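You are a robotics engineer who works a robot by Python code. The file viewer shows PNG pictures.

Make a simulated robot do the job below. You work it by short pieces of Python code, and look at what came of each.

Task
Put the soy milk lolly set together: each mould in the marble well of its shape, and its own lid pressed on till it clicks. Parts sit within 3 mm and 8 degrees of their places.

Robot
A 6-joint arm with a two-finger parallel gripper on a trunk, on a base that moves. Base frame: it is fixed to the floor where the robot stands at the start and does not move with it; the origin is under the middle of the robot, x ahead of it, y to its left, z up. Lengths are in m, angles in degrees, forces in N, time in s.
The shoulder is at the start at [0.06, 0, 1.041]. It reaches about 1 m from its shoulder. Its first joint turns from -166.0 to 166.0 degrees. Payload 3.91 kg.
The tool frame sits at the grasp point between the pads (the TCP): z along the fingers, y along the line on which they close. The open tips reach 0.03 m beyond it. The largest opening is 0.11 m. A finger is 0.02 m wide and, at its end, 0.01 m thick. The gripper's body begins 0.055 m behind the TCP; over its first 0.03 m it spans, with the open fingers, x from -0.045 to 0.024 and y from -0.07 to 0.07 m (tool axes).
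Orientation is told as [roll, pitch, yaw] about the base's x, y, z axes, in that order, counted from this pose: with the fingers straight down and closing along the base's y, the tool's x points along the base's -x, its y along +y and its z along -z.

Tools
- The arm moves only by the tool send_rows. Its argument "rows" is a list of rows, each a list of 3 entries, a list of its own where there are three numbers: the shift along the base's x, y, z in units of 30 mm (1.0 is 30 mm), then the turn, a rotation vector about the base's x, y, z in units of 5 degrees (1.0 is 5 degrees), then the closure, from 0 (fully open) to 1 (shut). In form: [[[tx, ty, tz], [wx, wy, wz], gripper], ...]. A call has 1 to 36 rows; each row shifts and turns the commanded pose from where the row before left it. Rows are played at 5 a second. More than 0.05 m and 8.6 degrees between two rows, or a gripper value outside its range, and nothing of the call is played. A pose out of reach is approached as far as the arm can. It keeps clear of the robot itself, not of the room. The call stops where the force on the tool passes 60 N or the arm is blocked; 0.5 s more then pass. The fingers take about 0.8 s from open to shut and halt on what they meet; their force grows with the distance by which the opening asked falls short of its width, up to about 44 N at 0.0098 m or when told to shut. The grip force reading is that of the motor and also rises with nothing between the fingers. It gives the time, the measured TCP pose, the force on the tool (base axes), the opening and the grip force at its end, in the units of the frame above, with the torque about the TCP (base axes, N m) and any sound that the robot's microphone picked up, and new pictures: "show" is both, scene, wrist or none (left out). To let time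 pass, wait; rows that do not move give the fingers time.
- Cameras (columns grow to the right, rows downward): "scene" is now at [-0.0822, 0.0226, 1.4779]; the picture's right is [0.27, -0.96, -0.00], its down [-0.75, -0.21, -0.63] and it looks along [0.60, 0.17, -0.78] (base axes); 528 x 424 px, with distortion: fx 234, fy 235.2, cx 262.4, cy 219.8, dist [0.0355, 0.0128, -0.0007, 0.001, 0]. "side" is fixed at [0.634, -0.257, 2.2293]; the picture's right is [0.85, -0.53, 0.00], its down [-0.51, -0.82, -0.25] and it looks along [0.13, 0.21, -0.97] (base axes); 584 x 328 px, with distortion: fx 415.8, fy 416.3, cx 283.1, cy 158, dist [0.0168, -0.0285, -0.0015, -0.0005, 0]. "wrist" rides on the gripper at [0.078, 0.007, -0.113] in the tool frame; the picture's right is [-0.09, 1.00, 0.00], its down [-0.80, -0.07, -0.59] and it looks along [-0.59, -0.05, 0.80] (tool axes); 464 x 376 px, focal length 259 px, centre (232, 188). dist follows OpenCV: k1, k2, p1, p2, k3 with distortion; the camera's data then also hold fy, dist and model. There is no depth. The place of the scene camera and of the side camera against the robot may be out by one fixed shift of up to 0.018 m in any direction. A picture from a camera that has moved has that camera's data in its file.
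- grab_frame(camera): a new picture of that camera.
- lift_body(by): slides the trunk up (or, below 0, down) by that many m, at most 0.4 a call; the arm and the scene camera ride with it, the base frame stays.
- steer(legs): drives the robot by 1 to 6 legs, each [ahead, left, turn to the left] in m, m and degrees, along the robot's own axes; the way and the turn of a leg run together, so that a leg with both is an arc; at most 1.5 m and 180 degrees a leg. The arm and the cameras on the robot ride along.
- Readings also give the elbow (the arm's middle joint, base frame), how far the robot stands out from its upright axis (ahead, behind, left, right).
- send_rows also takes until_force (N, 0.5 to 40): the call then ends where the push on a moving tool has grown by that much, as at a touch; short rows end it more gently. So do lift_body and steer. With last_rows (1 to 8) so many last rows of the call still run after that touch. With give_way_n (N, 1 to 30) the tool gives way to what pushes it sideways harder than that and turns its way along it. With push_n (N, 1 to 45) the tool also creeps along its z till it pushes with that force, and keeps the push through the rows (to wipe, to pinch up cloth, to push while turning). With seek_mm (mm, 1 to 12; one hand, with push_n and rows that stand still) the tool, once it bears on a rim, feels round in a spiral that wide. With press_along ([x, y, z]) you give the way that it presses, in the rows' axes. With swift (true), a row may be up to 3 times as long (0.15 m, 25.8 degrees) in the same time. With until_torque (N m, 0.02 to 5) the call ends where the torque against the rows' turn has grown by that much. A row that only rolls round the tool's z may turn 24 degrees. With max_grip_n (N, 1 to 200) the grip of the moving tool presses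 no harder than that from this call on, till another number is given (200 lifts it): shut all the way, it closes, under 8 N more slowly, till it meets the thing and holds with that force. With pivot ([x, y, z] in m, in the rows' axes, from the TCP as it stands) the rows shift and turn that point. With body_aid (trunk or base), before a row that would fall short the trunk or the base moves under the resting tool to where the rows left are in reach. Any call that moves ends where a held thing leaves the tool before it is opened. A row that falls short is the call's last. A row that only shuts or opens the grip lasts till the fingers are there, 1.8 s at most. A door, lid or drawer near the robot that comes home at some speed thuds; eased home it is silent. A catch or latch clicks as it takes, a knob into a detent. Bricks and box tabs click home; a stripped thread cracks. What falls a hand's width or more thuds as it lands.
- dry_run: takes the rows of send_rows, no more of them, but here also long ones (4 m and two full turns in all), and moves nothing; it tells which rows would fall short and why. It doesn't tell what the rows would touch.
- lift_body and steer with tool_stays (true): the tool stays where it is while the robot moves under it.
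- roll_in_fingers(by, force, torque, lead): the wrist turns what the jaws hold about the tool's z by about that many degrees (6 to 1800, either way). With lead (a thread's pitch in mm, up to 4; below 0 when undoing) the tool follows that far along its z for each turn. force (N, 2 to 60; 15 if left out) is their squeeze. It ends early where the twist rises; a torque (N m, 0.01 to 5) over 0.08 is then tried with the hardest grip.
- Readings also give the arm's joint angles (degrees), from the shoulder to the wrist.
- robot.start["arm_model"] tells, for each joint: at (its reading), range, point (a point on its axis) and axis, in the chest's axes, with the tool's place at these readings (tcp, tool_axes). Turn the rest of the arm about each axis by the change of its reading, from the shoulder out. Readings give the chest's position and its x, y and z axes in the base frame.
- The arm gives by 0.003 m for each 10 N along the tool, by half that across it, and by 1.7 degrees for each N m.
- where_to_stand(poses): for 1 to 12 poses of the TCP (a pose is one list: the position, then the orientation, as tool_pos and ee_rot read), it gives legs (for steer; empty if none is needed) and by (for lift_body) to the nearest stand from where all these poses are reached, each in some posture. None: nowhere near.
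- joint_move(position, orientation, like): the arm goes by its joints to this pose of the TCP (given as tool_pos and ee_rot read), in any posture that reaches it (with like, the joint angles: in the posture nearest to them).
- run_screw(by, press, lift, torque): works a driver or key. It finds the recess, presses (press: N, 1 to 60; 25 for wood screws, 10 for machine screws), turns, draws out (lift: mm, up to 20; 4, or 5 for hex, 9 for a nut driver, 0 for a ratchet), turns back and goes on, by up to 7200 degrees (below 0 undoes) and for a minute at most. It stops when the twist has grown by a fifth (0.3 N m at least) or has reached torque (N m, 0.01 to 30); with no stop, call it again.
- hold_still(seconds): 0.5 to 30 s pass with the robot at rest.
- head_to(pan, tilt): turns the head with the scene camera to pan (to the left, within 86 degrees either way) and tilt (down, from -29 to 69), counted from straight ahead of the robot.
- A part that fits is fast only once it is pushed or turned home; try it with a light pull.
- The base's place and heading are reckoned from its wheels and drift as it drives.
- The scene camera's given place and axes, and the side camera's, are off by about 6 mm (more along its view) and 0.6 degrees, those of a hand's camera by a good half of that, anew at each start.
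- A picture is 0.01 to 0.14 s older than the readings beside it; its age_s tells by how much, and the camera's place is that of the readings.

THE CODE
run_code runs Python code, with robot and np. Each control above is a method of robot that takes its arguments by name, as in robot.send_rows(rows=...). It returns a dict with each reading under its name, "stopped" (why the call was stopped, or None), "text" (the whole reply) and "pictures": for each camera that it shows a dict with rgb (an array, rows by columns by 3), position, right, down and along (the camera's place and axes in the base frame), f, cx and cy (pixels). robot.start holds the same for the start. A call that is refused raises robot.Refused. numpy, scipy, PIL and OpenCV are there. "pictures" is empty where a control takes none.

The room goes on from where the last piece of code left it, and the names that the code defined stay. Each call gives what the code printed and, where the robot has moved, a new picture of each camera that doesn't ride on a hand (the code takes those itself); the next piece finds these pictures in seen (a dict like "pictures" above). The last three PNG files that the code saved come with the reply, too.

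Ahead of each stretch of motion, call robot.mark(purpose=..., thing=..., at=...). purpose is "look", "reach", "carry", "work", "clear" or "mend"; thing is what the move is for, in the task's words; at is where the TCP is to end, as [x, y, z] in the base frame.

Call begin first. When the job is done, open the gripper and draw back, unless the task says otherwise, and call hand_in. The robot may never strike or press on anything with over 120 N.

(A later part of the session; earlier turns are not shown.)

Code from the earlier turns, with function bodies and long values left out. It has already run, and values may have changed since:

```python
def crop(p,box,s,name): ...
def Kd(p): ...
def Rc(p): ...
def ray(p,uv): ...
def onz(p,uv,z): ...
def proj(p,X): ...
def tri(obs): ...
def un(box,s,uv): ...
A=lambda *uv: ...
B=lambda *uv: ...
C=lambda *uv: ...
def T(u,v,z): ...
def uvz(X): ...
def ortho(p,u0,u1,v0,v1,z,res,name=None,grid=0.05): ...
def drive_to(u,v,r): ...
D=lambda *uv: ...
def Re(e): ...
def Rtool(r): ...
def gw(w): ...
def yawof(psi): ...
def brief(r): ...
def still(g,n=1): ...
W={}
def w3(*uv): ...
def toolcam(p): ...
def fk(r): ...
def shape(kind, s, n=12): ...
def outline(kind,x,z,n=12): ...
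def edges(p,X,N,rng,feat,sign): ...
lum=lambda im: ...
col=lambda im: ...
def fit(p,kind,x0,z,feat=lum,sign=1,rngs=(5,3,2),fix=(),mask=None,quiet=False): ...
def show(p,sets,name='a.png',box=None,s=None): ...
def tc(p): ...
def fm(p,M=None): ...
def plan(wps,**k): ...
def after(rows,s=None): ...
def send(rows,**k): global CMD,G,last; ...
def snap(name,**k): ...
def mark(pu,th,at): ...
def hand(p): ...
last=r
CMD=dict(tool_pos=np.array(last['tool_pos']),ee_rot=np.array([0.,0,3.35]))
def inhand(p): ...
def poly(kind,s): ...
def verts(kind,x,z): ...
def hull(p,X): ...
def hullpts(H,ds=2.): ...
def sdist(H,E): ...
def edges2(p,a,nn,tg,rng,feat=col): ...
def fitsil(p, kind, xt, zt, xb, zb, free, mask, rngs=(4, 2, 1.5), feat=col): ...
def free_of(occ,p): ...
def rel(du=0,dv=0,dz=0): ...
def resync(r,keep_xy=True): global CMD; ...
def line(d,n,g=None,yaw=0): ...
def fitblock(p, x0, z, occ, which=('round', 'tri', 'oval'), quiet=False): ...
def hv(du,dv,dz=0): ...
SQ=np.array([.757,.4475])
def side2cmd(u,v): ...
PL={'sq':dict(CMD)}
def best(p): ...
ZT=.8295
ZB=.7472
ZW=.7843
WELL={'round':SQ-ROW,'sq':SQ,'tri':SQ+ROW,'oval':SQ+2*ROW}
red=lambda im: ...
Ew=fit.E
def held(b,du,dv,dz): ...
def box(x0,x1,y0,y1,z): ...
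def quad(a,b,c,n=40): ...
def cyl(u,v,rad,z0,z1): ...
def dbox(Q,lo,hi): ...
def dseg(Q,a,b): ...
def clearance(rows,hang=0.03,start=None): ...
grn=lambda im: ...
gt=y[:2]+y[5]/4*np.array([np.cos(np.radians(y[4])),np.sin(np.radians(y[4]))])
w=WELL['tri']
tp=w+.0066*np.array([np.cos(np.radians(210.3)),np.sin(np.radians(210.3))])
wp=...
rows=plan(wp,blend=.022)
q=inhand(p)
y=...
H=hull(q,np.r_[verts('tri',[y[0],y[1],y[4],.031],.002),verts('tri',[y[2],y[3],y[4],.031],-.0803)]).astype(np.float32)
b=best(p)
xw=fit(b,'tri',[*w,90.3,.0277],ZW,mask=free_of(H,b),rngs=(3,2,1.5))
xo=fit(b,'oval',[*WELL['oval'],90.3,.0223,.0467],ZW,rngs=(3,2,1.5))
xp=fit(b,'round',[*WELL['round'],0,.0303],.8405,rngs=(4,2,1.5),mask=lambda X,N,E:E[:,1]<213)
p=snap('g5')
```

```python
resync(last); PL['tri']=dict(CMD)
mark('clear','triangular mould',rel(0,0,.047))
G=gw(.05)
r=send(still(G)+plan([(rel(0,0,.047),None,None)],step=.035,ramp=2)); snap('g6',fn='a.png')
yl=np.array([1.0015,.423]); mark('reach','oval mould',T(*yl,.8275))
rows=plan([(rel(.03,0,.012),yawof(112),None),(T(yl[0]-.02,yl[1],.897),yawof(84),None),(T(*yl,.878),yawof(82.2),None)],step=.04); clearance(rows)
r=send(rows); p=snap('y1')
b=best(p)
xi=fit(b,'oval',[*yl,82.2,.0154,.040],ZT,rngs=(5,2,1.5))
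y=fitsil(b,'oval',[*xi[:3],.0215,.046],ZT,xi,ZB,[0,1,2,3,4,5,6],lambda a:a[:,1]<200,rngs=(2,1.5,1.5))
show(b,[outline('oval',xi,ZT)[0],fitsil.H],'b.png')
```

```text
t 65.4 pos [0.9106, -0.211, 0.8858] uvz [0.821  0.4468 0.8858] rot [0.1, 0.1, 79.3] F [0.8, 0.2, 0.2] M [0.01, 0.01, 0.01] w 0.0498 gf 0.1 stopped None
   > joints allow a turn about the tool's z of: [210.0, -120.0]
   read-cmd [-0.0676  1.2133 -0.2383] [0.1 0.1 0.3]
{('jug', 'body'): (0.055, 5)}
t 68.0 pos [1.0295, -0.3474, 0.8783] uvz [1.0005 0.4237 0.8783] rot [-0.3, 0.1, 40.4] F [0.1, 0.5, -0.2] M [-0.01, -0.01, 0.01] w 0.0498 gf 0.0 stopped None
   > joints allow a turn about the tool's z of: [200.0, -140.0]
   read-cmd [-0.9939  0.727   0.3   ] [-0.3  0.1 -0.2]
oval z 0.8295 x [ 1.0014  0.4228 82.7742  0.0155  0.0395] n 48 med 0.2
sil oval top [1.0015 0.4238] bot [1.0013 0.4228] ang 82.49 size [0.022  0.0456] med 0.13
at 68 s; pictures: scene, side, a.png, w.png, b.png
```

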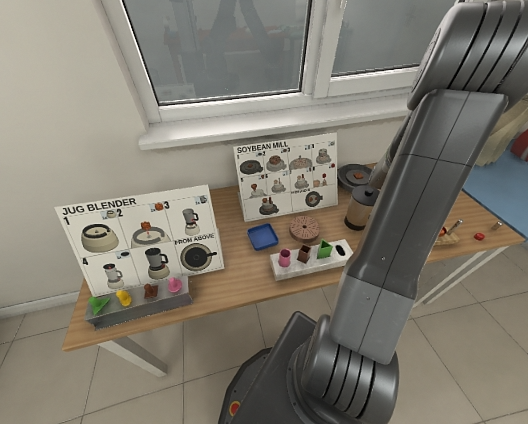

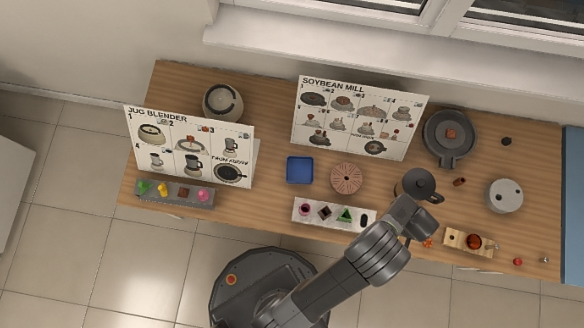

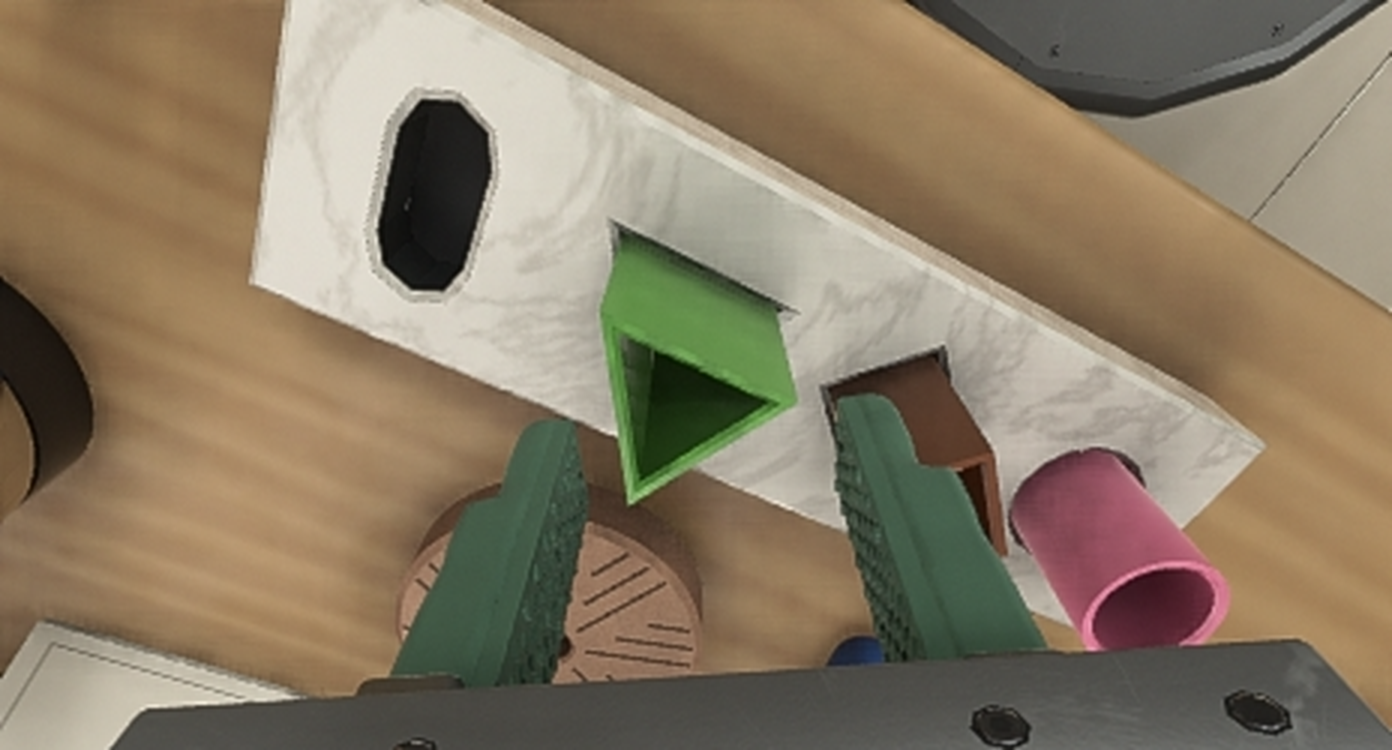

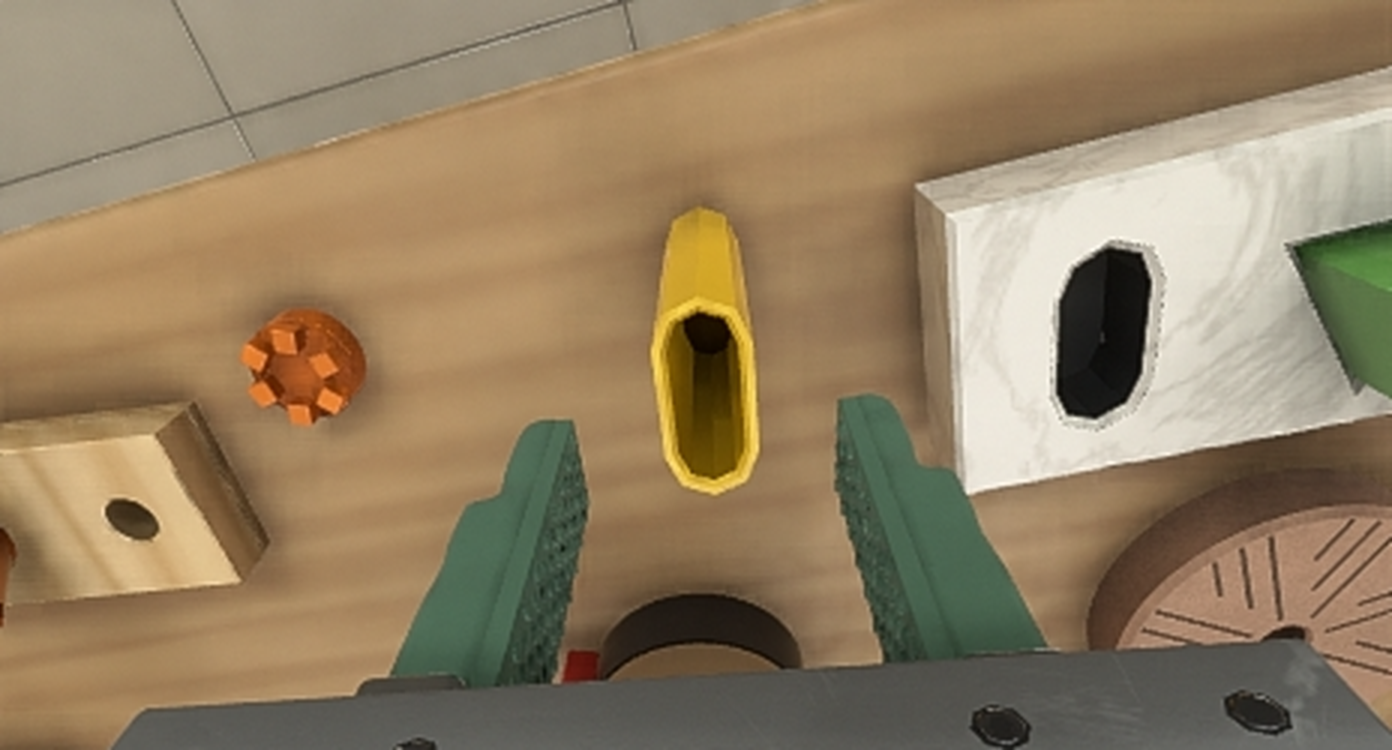

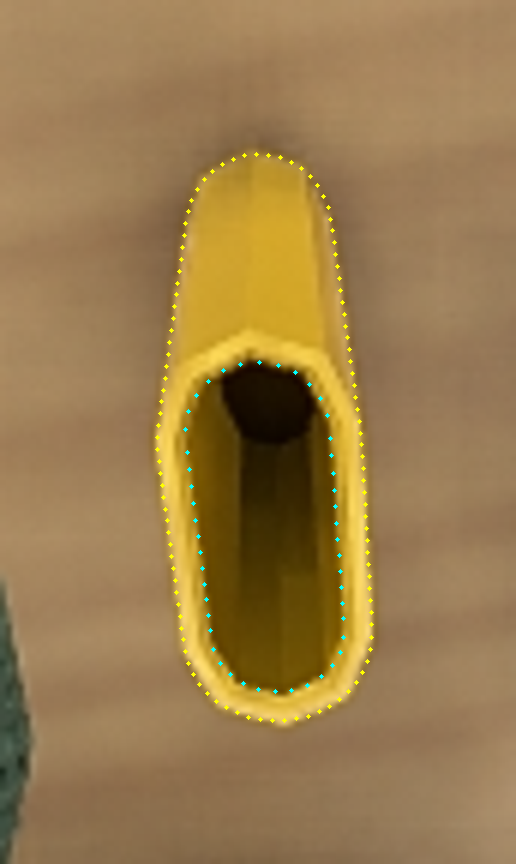

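```python
xo=fit(b,'oval',[*WELL['oval'],90.3,.023,.0475],ZW,rngs=(3,2,1.5))
r=send(plan([(T(1.0012,.4232,.8275),yawof(82.6),gw(.044))],step=.025,ramp=2)); p=snap('y2')
q=inhand(p); xi=fit(q,'oval',[0,0,90,.0155,.0395],.002,rngs=(4,2,1.5))
assert np.hypot(*xi[:2])<.0025 and abs(xi[3]-.0155)<.002
r=send(still(1.0),max_grip_n=28); p=snap('y3',fn='b.png')
assert .019<r['gripper_width']<.024
w=np.array([.8962,.4485]); mark('carry','oval mould',T(*w,.838))
r=send(plan([(rel(-.004,0,.068),None,None),(T(w[0]+.012,w[1]-.002,.897),yawof(90.25),None),(T(*w,.884),None,None)],step=.035,blend=.012)); p=snap('y4')
q=inhand(p); xi=fit(q,'oval',[0,0,90,.0155,.0395],.002,rngs=(3,2,1.5))
y=fitsil(q,'oval',[xi[0],xi[1]+.0005,xi[2],.0217,.0455],.002,[0,0],-.0803,[2,3],lambda a:a[:,1]<131,rngs=(2,1.5,1.5),feat=lambda im:im[...,0]-im[...,2])
H=hull(q,np.r_[verts('oval',[y[0],y[1],90,.025,.049],.002),verts('oval',[y[2],y[3],90,.025,.049],-.0803)]).astype(np.float32)
b=best(p); xw=fit(b,'oval',[*w,90.25,.023,.0475],ZW,mask=free_of(H,b),fix=(2,3,4),rngs=(2,1.5,1.5)); Ew=fit.E
print('foot',held(b,y[2],y[3],-.0803),'top',held(b,y[0],y[1],.002),b['e'])
show(b,[outline('oval',xw,ZW)[0],fitsil.H,Ew])
```

```text
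oval z 0.7843 x [ 0.8971  0.4491 90.0678  0.023   0.0474] n 48 med 0.19
t 69.2 pos [1.0293, -0.3475, 0.8285] uvz [1.0004 0.4235 0.8285] rot [-0.2, -0.1, 41.0] F [0.1, -0.2, 0.5] M [-0.01, 0.0, 0.02] w 0.0441 gf 0.0 stopped None
   > joints allow a turn about the tool's z of: [200.0, -140.0]
   read-cmd [-0.7771  0.3194  1.    ] [-0.2 -0.1  0. ]
oval z 0.002 x [ 0.0006  0.0004 90.3228  0.0181  0.0418] n 48 med 0.21
Traceback (most recent call last):
  File "code40", line 5, in <module>
    assert np.hypot(*xi[:2])<.0025 and abs(xi[3]-.0155)<.002
           ^^^^^^^^^^^^^^^^^^^^^^^^^^^^^^^^^^^^^^^^^^^^^^^^^
AssertionError
at 69 s; pictures: scene, side, w.png
```

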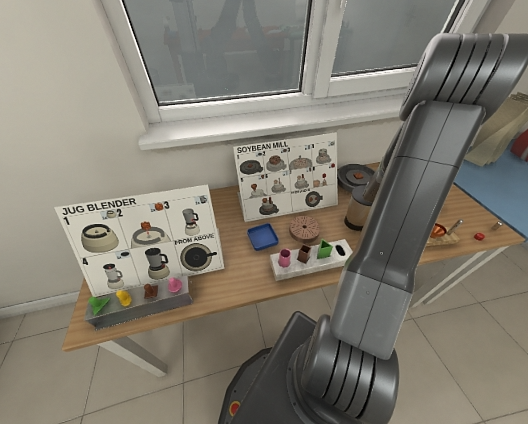

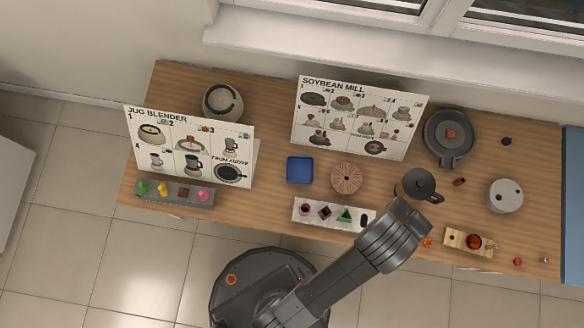

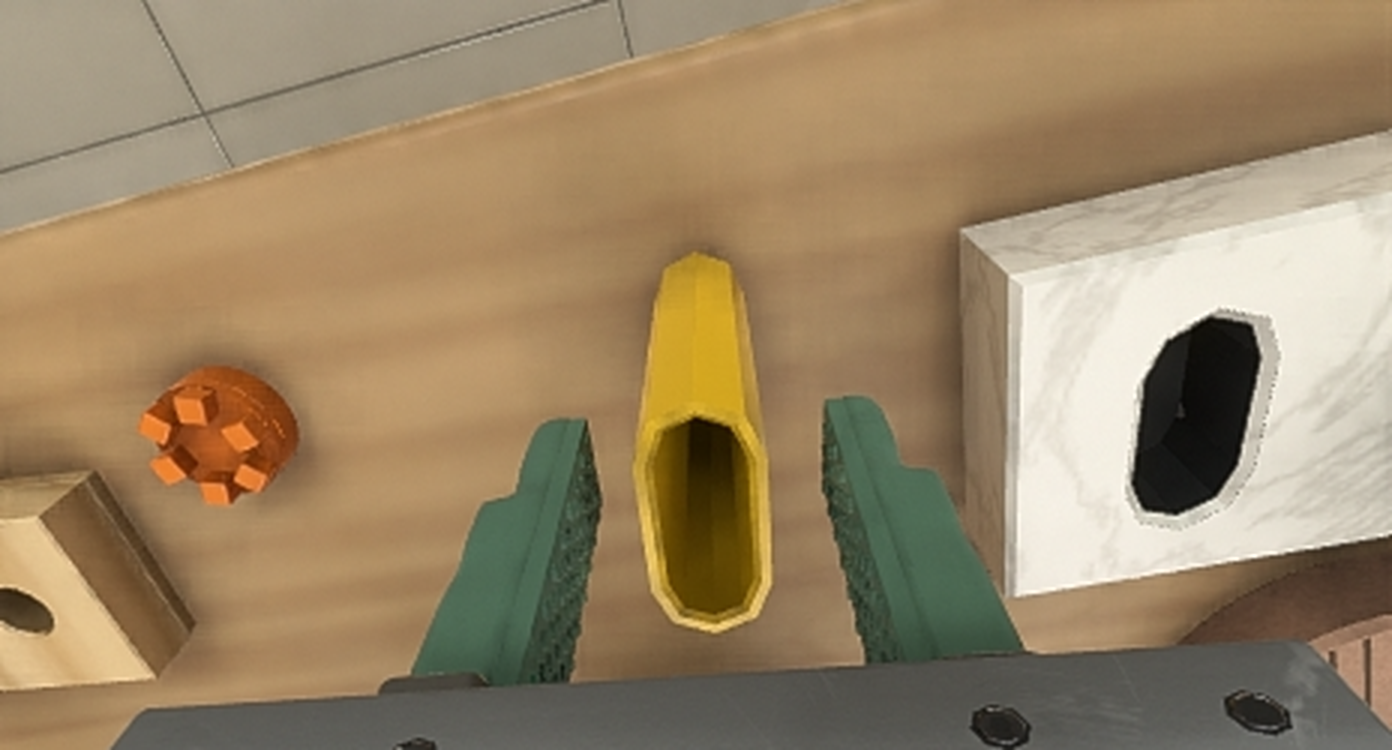

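```python
r=send(still(1.0),max_grip_n=28); p=snap('y3',fn=None)
assert .019<r['gripper_width']<.024
w=np.array([.8964,.4486]); mark('carry','oval mould',T(*w,.838))
r=send(plan([(rel(-.004,0,.068),None,None),(T(w[0]+.012,w[1]-.002,.897),yawof(90.2),None),(T(*w,.884),None,None)],step=.035,blend=.012)); p=snap('y4')
q=inhand(p); xi=fit(q,'oval',[0,0,90,.018,.0418],.002,rngs=(3,2,1.5))
y=fitsil(q,'oval',[xi[0],xi[1],xi[2],.0217,.0455],.002,[0,0],-.0803,[2,3],lambda a:a[:,1]<131,rngs=(2,1.5,1.5),feat=lambda im:im[...,0]-im[...,2])
H=hull(q,np.r_[verts('oval',[y[0],y[1],90,.025,.049],.002),verts('oval',[y[2],y[3],90,.025,.049],-.0803)]).astype(np.float32)
b=best(p); xw=fit(b,'oval',[*w,90.25,.023,.0475],ZW,mask=free_of(H,b),fix=(2,3,4),rngs=(2,1.5,1.5)); Ew=fit.E
print('foot',held(b,y[2],y[3],-.0803),'top',held(b,y[0],y[1],.002),b['e'])
show(b,[outline('oval',xw,ZW)[0],fitsil.H,Ew])
```

```text
t 70.9 pos [1.0288, -0.347, 0.8286] uvz [0.9997 0.4236 0.8286] rot [0.1, 0.0, 40.9] F [0.1, 0.6, 0.6] M [0.05, -0.05, 0.02] w 0.0214 gf 25.4 stopped None
   > mean force: [-0.03, 0.03, -0.06]
   > joints allow a turn about the tool's z of: [200.0, -140.0]
   read-cmd [-1.4829  0.3614  1.1   ] [ 0.1  0.  -0.1]
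t 72.8 pos [0.9668, -0.2567, 0.8839] uvz [0.8934 0.4499 0.8839] rot [-0.2, -0.2, 48.5] F [-0.4, 0.2, -0.4] M [0.0, 0.01, 0.02] w 0.0214 gf 25.9 stopped None
   > joints allow a turn about the tool's z of: [190.0, -140.0]
   read-cmd [-2.9989  1.3241 -0.1   ] [-0.2 -0.2 -0.1]
oval z 0.002 x [-0.0002  0.0001 90.1931  0.0155  0.0424] n 48 med 0.23
sil oval top [-0.0002  0.0001] bot [-0.     -0.0012] ang 90.19 size [0.0217 0.0455] med 0.29
oval z 0.7843 x [ 0.8972  0.4479 90.25    0.023   0.0475] n 12 med 0.21
foot [0.8959 0.4486 0.8035] top [0.8955 0.4496 0.8858] [-0.1752 -0.2243 48.5098]
at 73 s; pictures: scene, side, w.png, a.png
```

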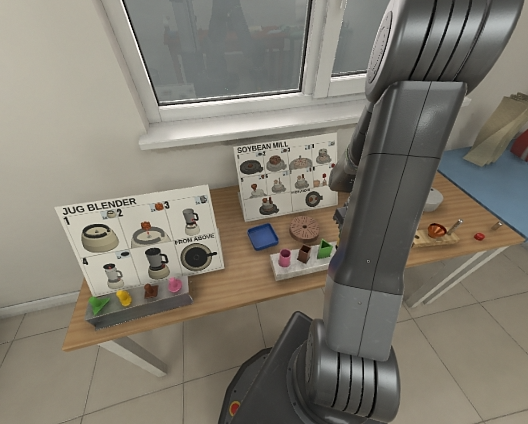

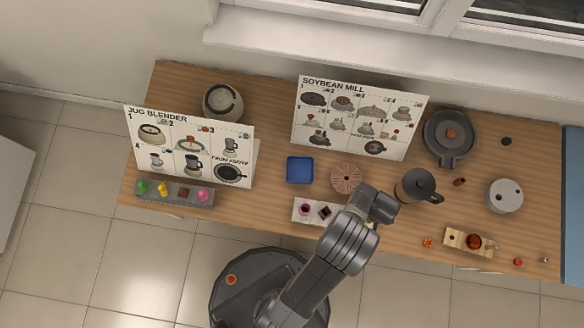

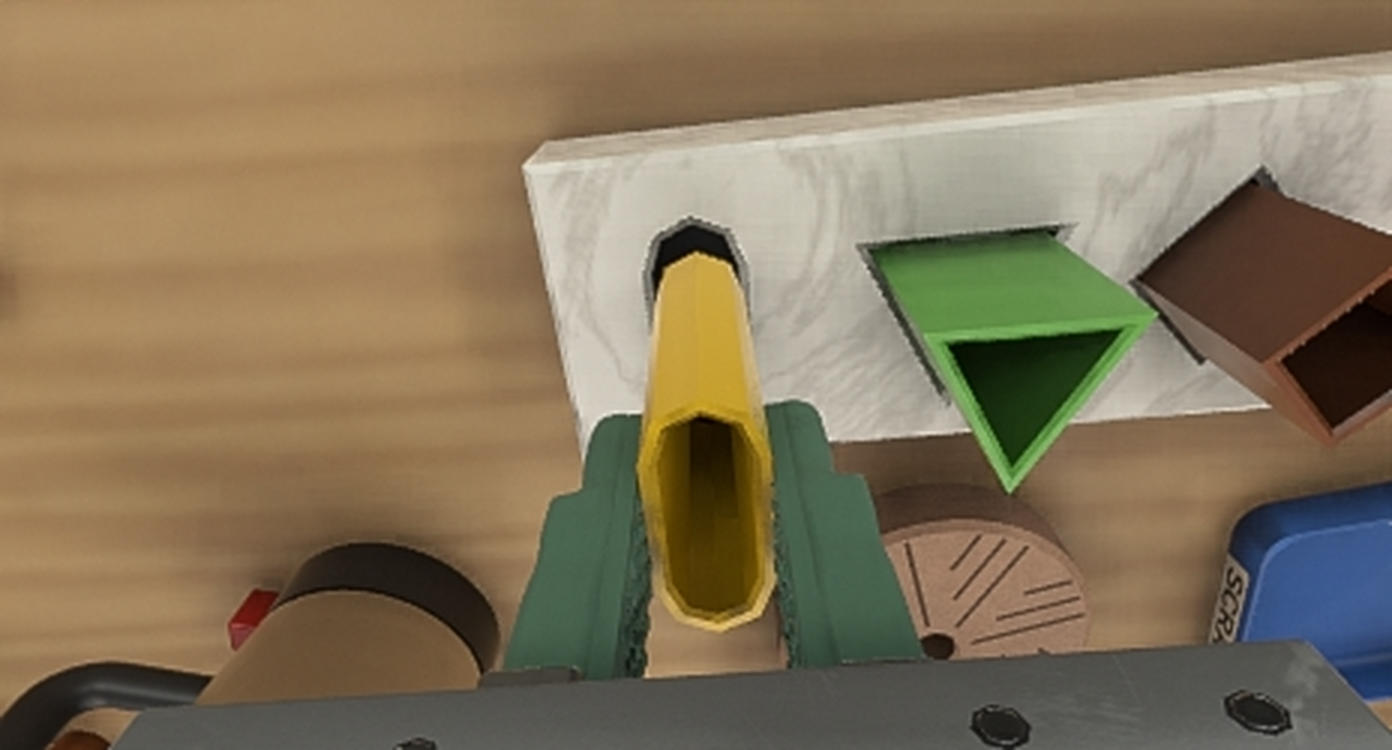

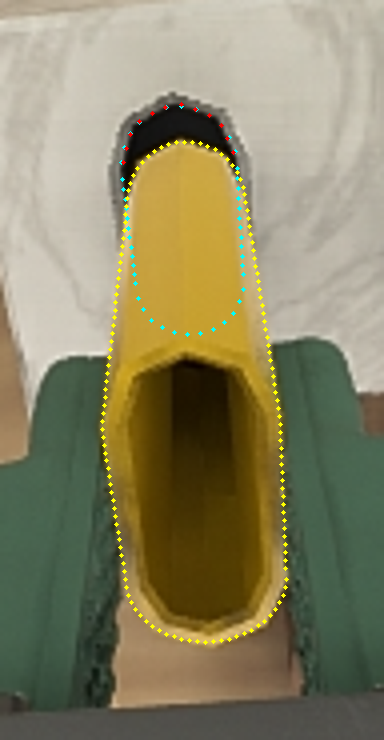

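```python
p=snap('y5',fn=None)
print(uvz(hand(W['y4'])[0]),hand(W['y4'])[1],uvz(hand(p)[0]),hand(p)[1],uvz(p['fk'][0]))
b=best(p); xw=fit(b,'oval',[*w,90.25,.023,.0475],ZW,mask=free_of(H,b),fix=(2,3,4),rngs=(2,1.5,1.5))
ft=held(b,y[2],y[3],-.0803); print('foot',ft)
for k,c in(('y5',WELL['tri']),('g6',WELL['tri'])):
    bb=best(W[k]); xt=fit(bb,'tri',[*c,90,.021],.8405,rngs=(3,1.5,1.5))
```

```text
[0.8922 0.4458 0.8846] [-0.1504 -0.2486 48.5196] [0.8922 0.4458 0.8846] [-0.1504 -0.2486 48.5196] [0.8939 0.4507 0.883 ]
oval z 0.7843 x [ 0.8973  0.4479 90.25    0.023   0.0475] n 12 med 0.24
foot [0.8959 0.4486 0.8035]
tri z 0.8405 x [ 0.8272  0.4486 90.0282  0.0207] n 36 med 0.09
tri z 0.8405 x [ 0.8272  0.4489 89.9581  0.0209] n 36 med 0.12
at 73 s; pictures: none, as the robot has not moved
```

```python
r=send(line(T(.0009,-.0003,-.010),2)+line(T(0,0,-.030),6)+line(T(0,0,-.012),4),until_force=6); p=snap('y6')
```

```text
t 75.6 pos [0.9675, -0.2597, 0.8403] uvz [0.8959 0.4481 0.8403] rot [-0.2, -0.1, 48.5] F [-0.1, -0.6, -0.3] M [0.01, 0.01, 0.0] w 0.0214 gf 25.7 stopped stopped in row 11: the force on the tool changed by as much as was asked; the commanded pose now lies on the row's line, as far along as the tool got
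   > joints allow a turn about the tool's z of: [190.0, -140.0]
   > stopped in row 11: the force on the tool changed by as much as was asked; the commanded pose now lies on the row's line, as far along as the tool got
   read-cmd [-1.3837 -0.1546  8.3   ] [-0.2 -0.1 -0.1]
at 76 s; pictures: scene, side, w.png
```

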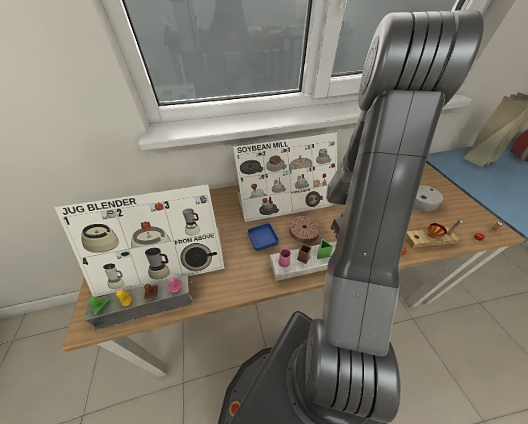

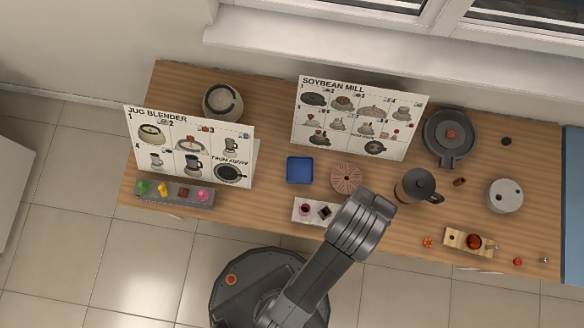

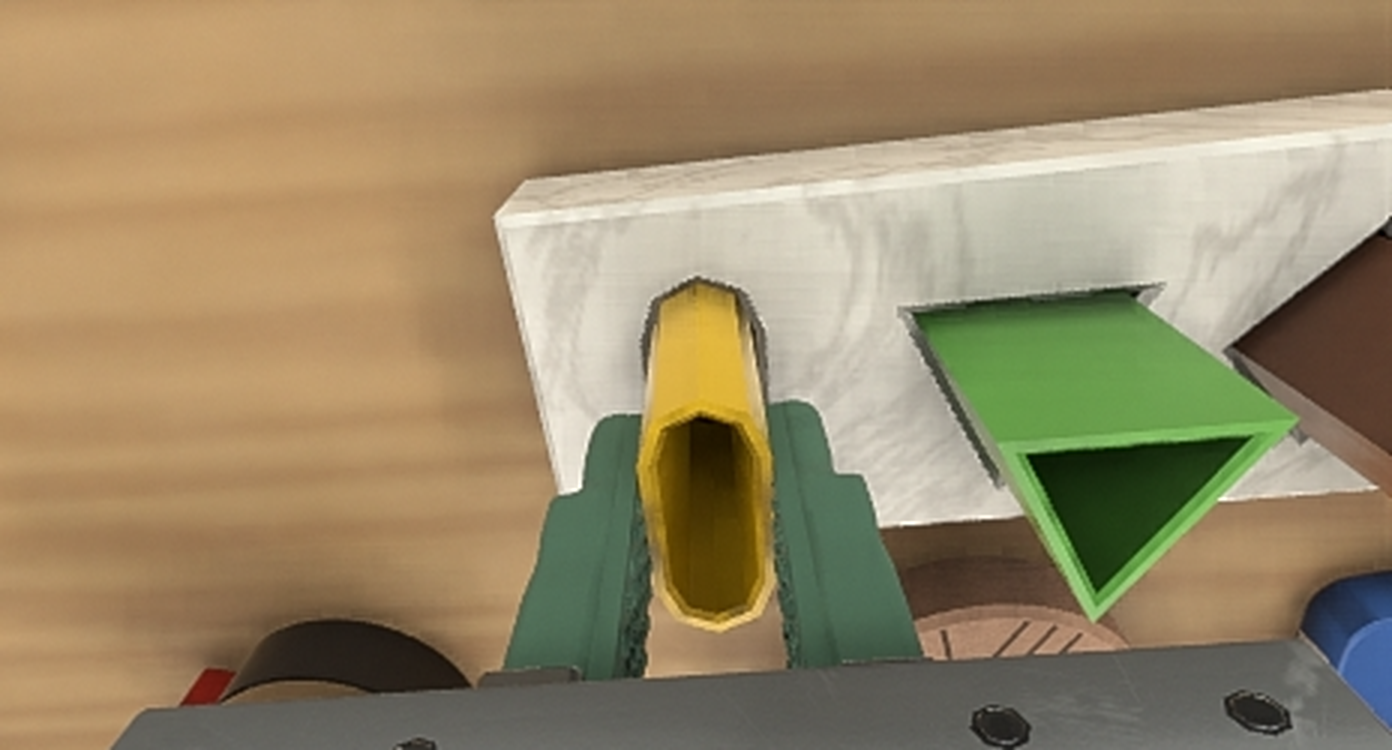

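```python
resync(last); PL['oval']=dict(CMD)
sc=robot.grab_frame(camera='scene')['pictures']['scene']; S3=sc
crop(sc,(75,260,205,340),9,'b.png')
mark('clear','oval mould',rel(0,0,.047))
G=gw(.034)
r=send(still(G)+plan([(rel(0,0,.047),None,None)],step=.035,ramp=2)); snap('y7',fn='a.png')
lp=np.array([.335,.433]); mark('reach','round lid',T(*lp,.85))
rows=plan([(rel(-.04,0,.025),None,None),(T(.60,.44,.94),None,gw(.042)),(T(.39,.433,.925),yawof(90),None)],step=.045); clearance(rows)
r=send(rows); p=snap('L1')
```

```text
t 77.2 pos [0.9682, -0.2588, 0.887] uvz [0.8958 0.4493 0.887 ] rot [-0.2, -0.1, 48.5] F [0.7, -0.1, 0.5] M [0.01, 0.0, 0.02] w 0.0341 gf 0.1 stopped None
   > joints allow a turn about the tool's z of: [190.0, -140.0]
   read-cmd [-1.4578  0.9832  0.65  ] [-0.2 -0.1 -0.1]
{('jug', 'body'): (0.055, 0)}
t 81.1 pos [0.5798, 0.0654, 0.9255] uvz [0.3902 0.4339 0.9255] rot [0.1, -0.1, 48.6] F [-1.2, -0.4, 0.3] M [-0.01, -0.04, -0.02] w 0.0402 gf 0.1 stopped None
   > joints allow a turn about the tool's z of: [120.0, -220.0]
   read-cmd [0.1526 0.8504 0.5   ] [ 0.1 -0.1  0.2]
at 81 s; pictures: scene, side, b.png, a.png, w.png
```

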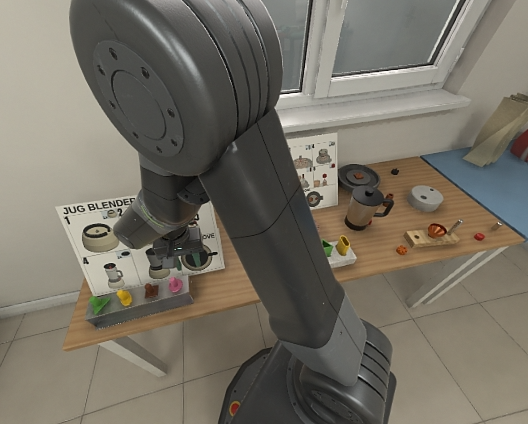

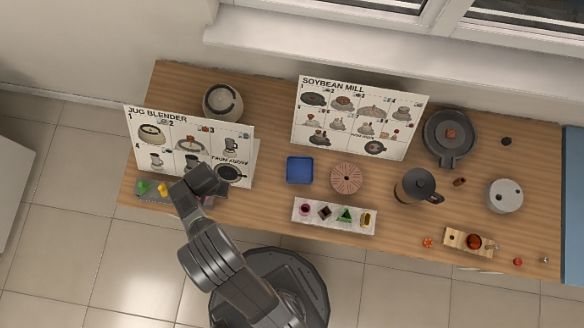

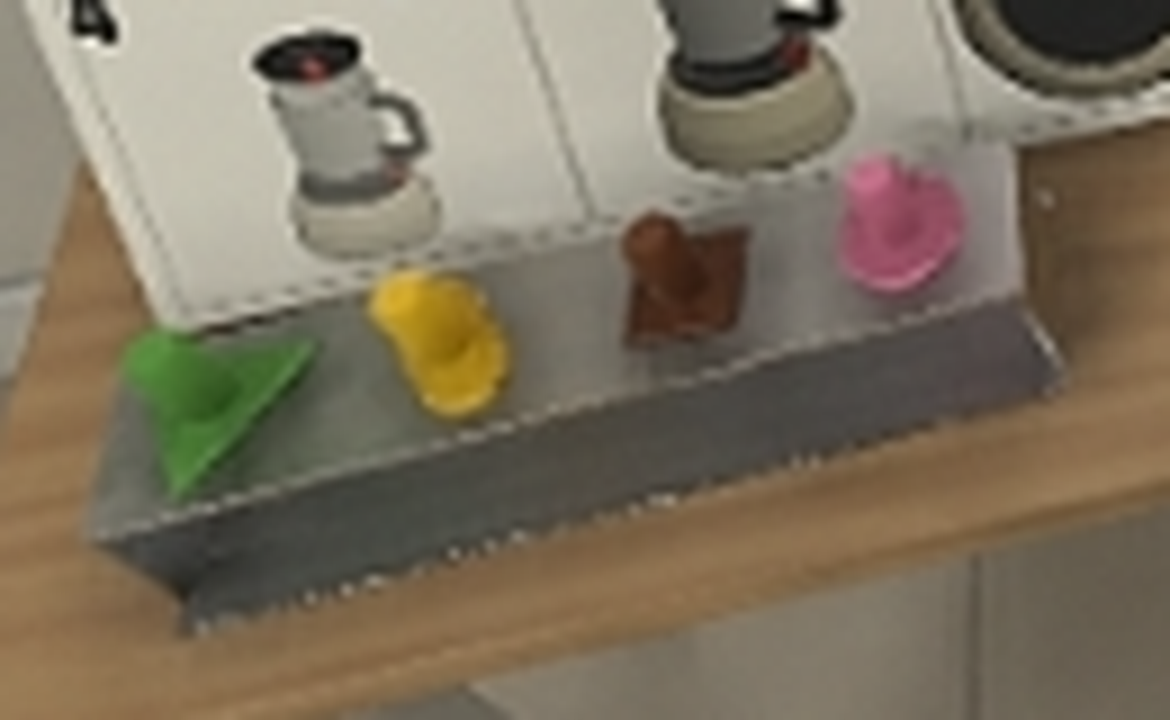

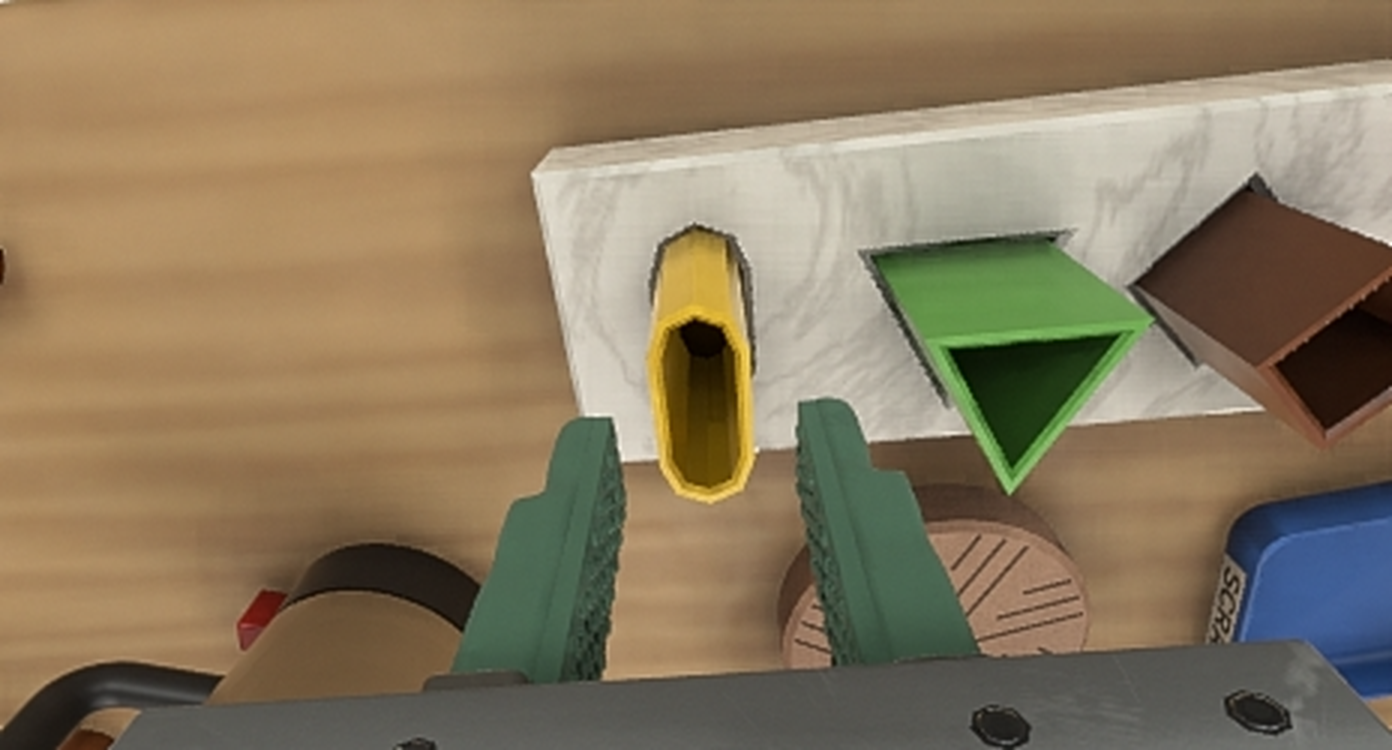

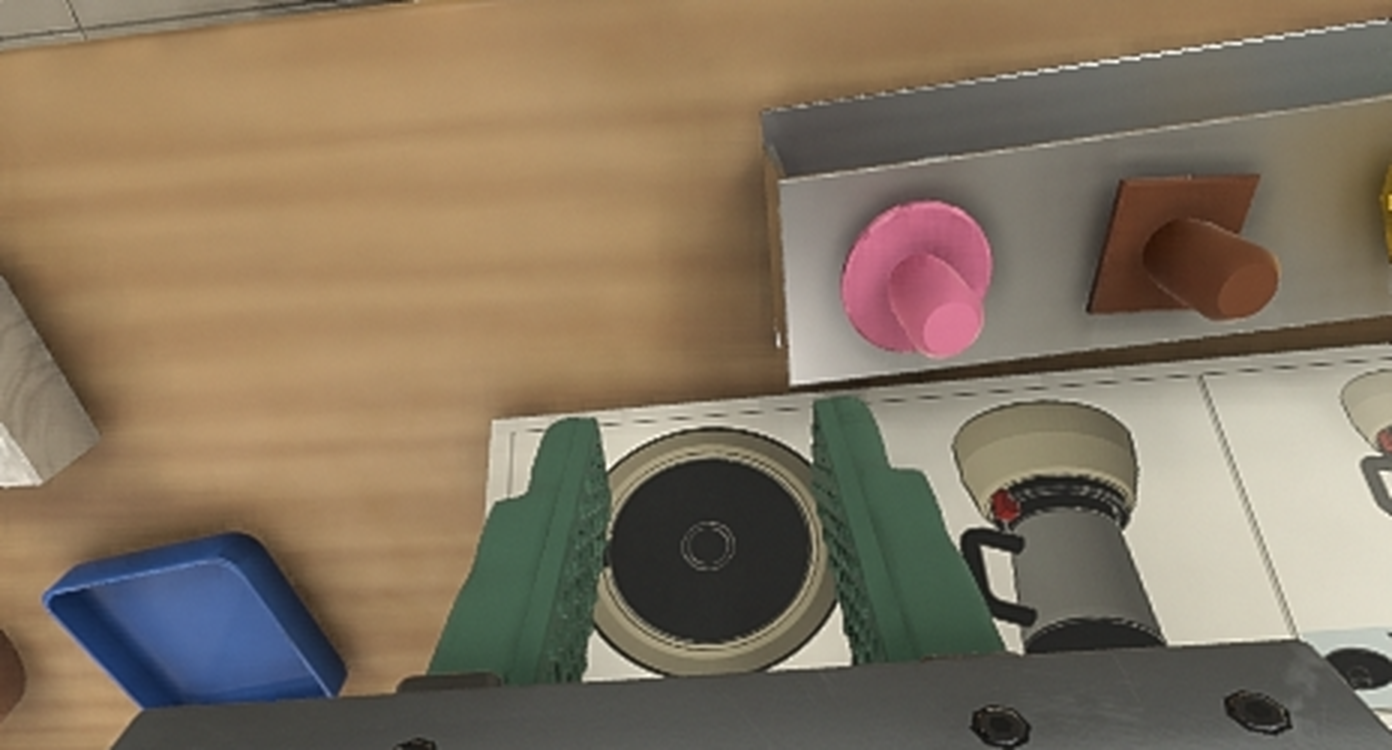

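```python
b=best(W['L1'])
cb=onz(b,w3(763,112),ZB); o,v=ray(b,w3(779,180)); t=((cb-o)[:2]@v[:2])/(v[:2]@v[:2]); print(uvz(cb),uvz(o+t*v))
for z in(.805,.815,.825):
    c=uvz(onz(b,w3(917,277),z)); print(z,c,uvz(onz(b,w3(951,329),z+.033)))
c=uvz(onz(b,w3(917,277),.815))
r=send(plan([(T(c[0],c[1],.893),None,None)],step=.03,ramp=2)); p=snap('L2')
crop(W['L1'],(250,45,440,135),7,'a.png'); crop(W['L2'],(180,70,400,175),6,'b.png')
```

```text
[0.3675 0.3932 0.7472] [0.371  0.3947 0.8485]
0.805 [0.3277 0.4323 0.805 ] [0.3261 0.4362 0.838 ]
0.815 [0.3302 0.4292 0.815 ] [0.3291 0.4323 0.848 ]
0.825 [0.3328 0.426  0.825 ] [0.3321 0.4284 0.858 ]
t 82.3 pos [0.5315, 0.1028, 0.8947] uvz [0.3292 0.4298 0.8947] rot [-0.1, -0.2, 48.6] F [0.2, 0.0, -0.2] M [-0.01, -0.02, -0.01] w 0.0402 gf 0.0 stopped None
   > joints allow a turn about the tool's z of: [120.0, -220.0]
   read-cmd [-1.0443  0.5689  1.7   ] [-0.1 -0.2  0.2]
at 82 s; pictures: scene, side, w.png, a.png, b.png
```

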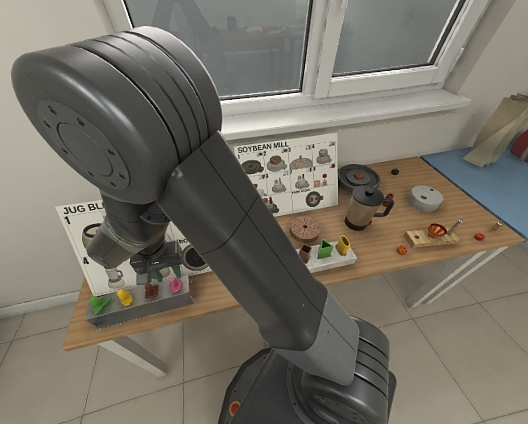

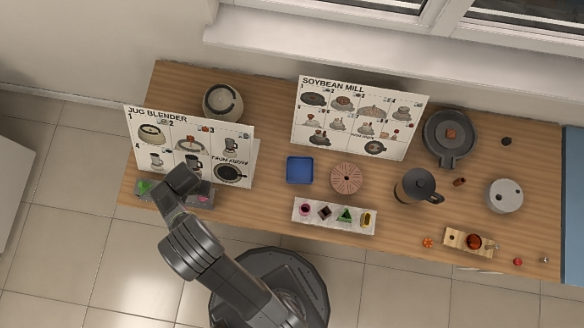

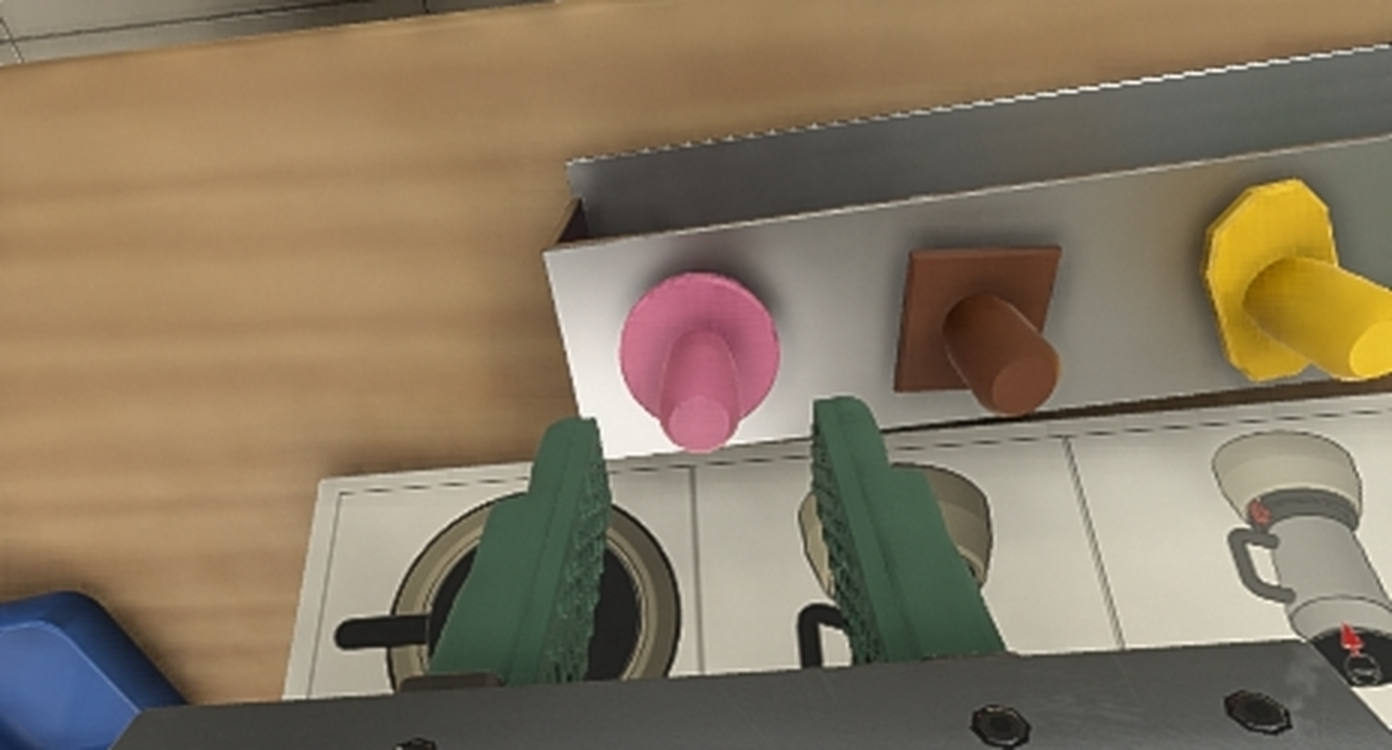

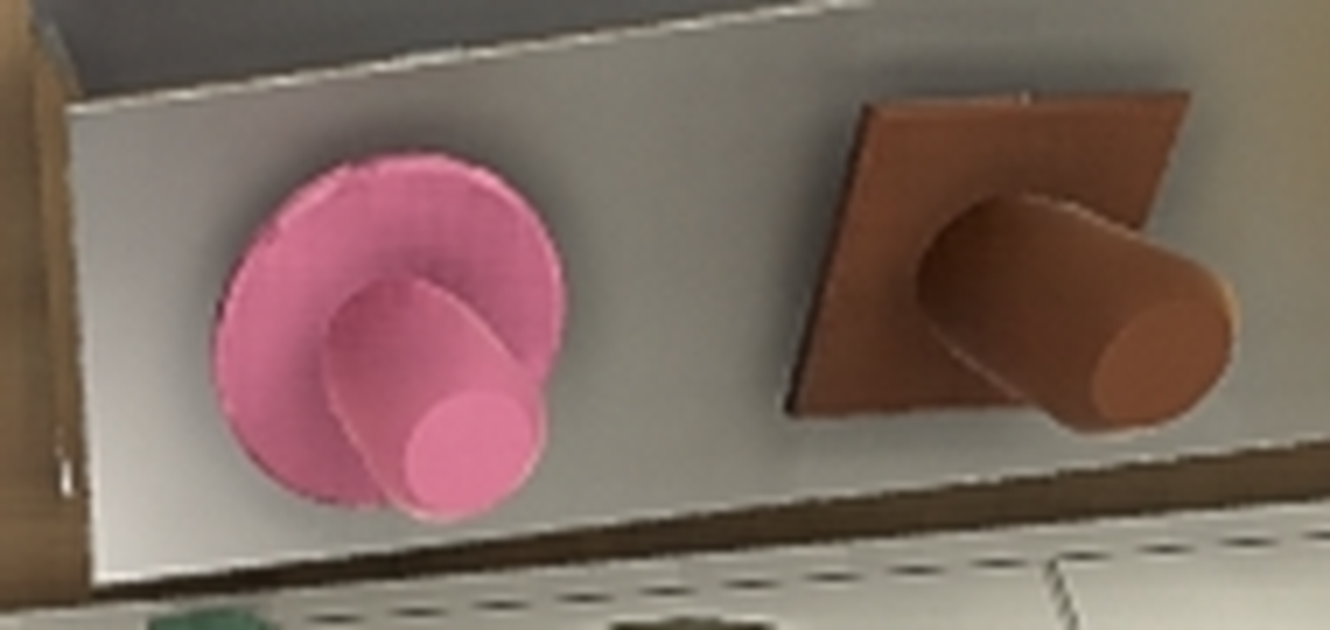

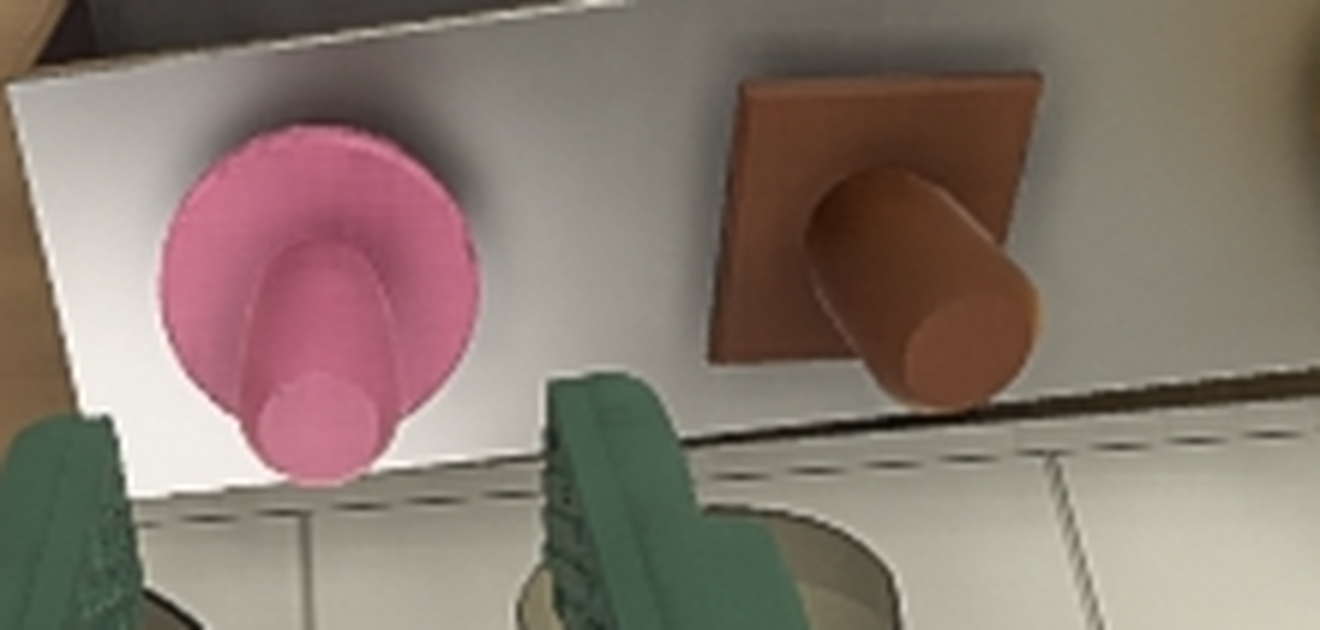

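```python
b1,b2=best(W['L1']),best(W['L2'])
E1=lambda *uv:(b1,un((250,45),7,uv)); E2=lambda *uv:(b2,un((180,70),6,uv))
for k,a,c in [('pinktop',E1(472,453),E2(320,428)),('browntop',E1(1161,359),E2(969,347)),('brNL',E1(875,113),E2(750,95)),('brNR',E1(1190,98),E2(1044,84)),('brFL',E1(799,416),E2(720,366)),
   ('rackN',E1(70,108),E2(8,88)),('rackF',E1(96,584),E2(120,500)),('rackfoot',(b1,w3(763,112)),(b2,w3(567,162))),('card',(b1,w3(493,421)),(b2,w3(320,481)))]:
    X,e=tri([a,c]); print(k,uvz(X),e)
for z in(.812,.817,.822):
    for bb in(b1,b2):
        c=uvz(onz(bb,w3(917,277) if bb is b1 else w3(700,352),z))
        y=fitsil(bb,'round',[c[0],c[1],0,.04],z,c,z-.0001,[0,1,2,3,5],lambda a:a[:,1]<(98 if bb is b1 else 134),rngs=(3,2,1.5))
```

```text
pinktop [0.3317 0.4285 0.8573] [0.0002, 0.0002]
browntop [0.265  0.425  0.8571] [0.0, 0.0]
brNL [0.2803 0.4086 0.82  ] [0.0002, 0.0002]
brNR [0.2477 0.4095 0.8223] [0.0002, 0.0002]
brFL [0.2815 0.4419 0.8204] [0.0002, 0.0002]
rackN [0.3676 0.4027 0.8105] [0.0005, 0.0005]
rackF [0.3647 0.4645 0.8021] [0.0003, 0.0003]
rackfoot [0.3679 0.3926 0.7524] [0.0, 0.0]
card [0.4791 0.4902 0.7554] [0.0, 0.0]
sil round top [0.3293 0.4312] bot [0.3299 0.4307] ang 0.0 size [0.0412] med 0.13
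sil round top [0.3321 0.4323] bot [0.3323 0.4313] ang 0.0 size [0.0415] med 0.14
sil round top [0.3306 0.4296] bot [0.3312 0.4291] ang 0.0 size [0.0403] med 0.12
sil round top [0.3321 0.4293] bot [0.332  0.4303] ang 0.0 size [0.0405] med 0.19
sil round top [0.3319 0.428 ] bot [0.3324 0.4275] ang 0.0 size [0.0393] med 0.12
sil round top [0.3319 0.4273] bot [0.3318 0.4283] ang 0.0 size [0.0394] med 0.19
at 82 s; pictures: none, as the robot has not moved
```

```python
ZF=.818; ZH=.855; ZG=.846
r=send(plan([(T(.3319,.4295,ZG),None,None)],step=.022,ramp=2)); p=snap('L3')
q=inhand(p)
y=fitsil(q,'round',[0,0,0,.04],ZF-ZG,[0,0],ZF-ZG-.003,[0,1,2,3,5],lambda a:a[:,1]<136,rngs=(4,2,1.5))
xh=fit(q,'round',[0,0,0,.0125],ZH-ZG,feat=col,sign=0,rngs=(2,1.5))
show(q,[fitsil.H,outline('round',xh,ZH-ZG)[0][::2]])
```

```text
t 83.6 pos [0.5336, 0.1017, 0.8472] uvz [0.3315 0.4303 0.8472] rot [0.0, -0.1, 48.5] F [0.1, -0.4, -0.8] M [-0.01, 0.0, -0.03] w 0.0402 gf 0.1 stopped None
   > joints allow a turn about the tool's z of: [120.0, -220.0]
   read-cmd [-0.3962  0.8221  1.2   ] [ 0.  -0.1  0.1]
sil round top [-0.0006 -0.0017] bot [-0.0011 -0.0015] ang 0.0 size [0.0396] med 0.18
round z 0.009000000000000008 x [-0.0008 -0.0013  0.      0.0127] n 45 med 0.08
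at 84 s; pictures: scene, side, w.png, a.png
```

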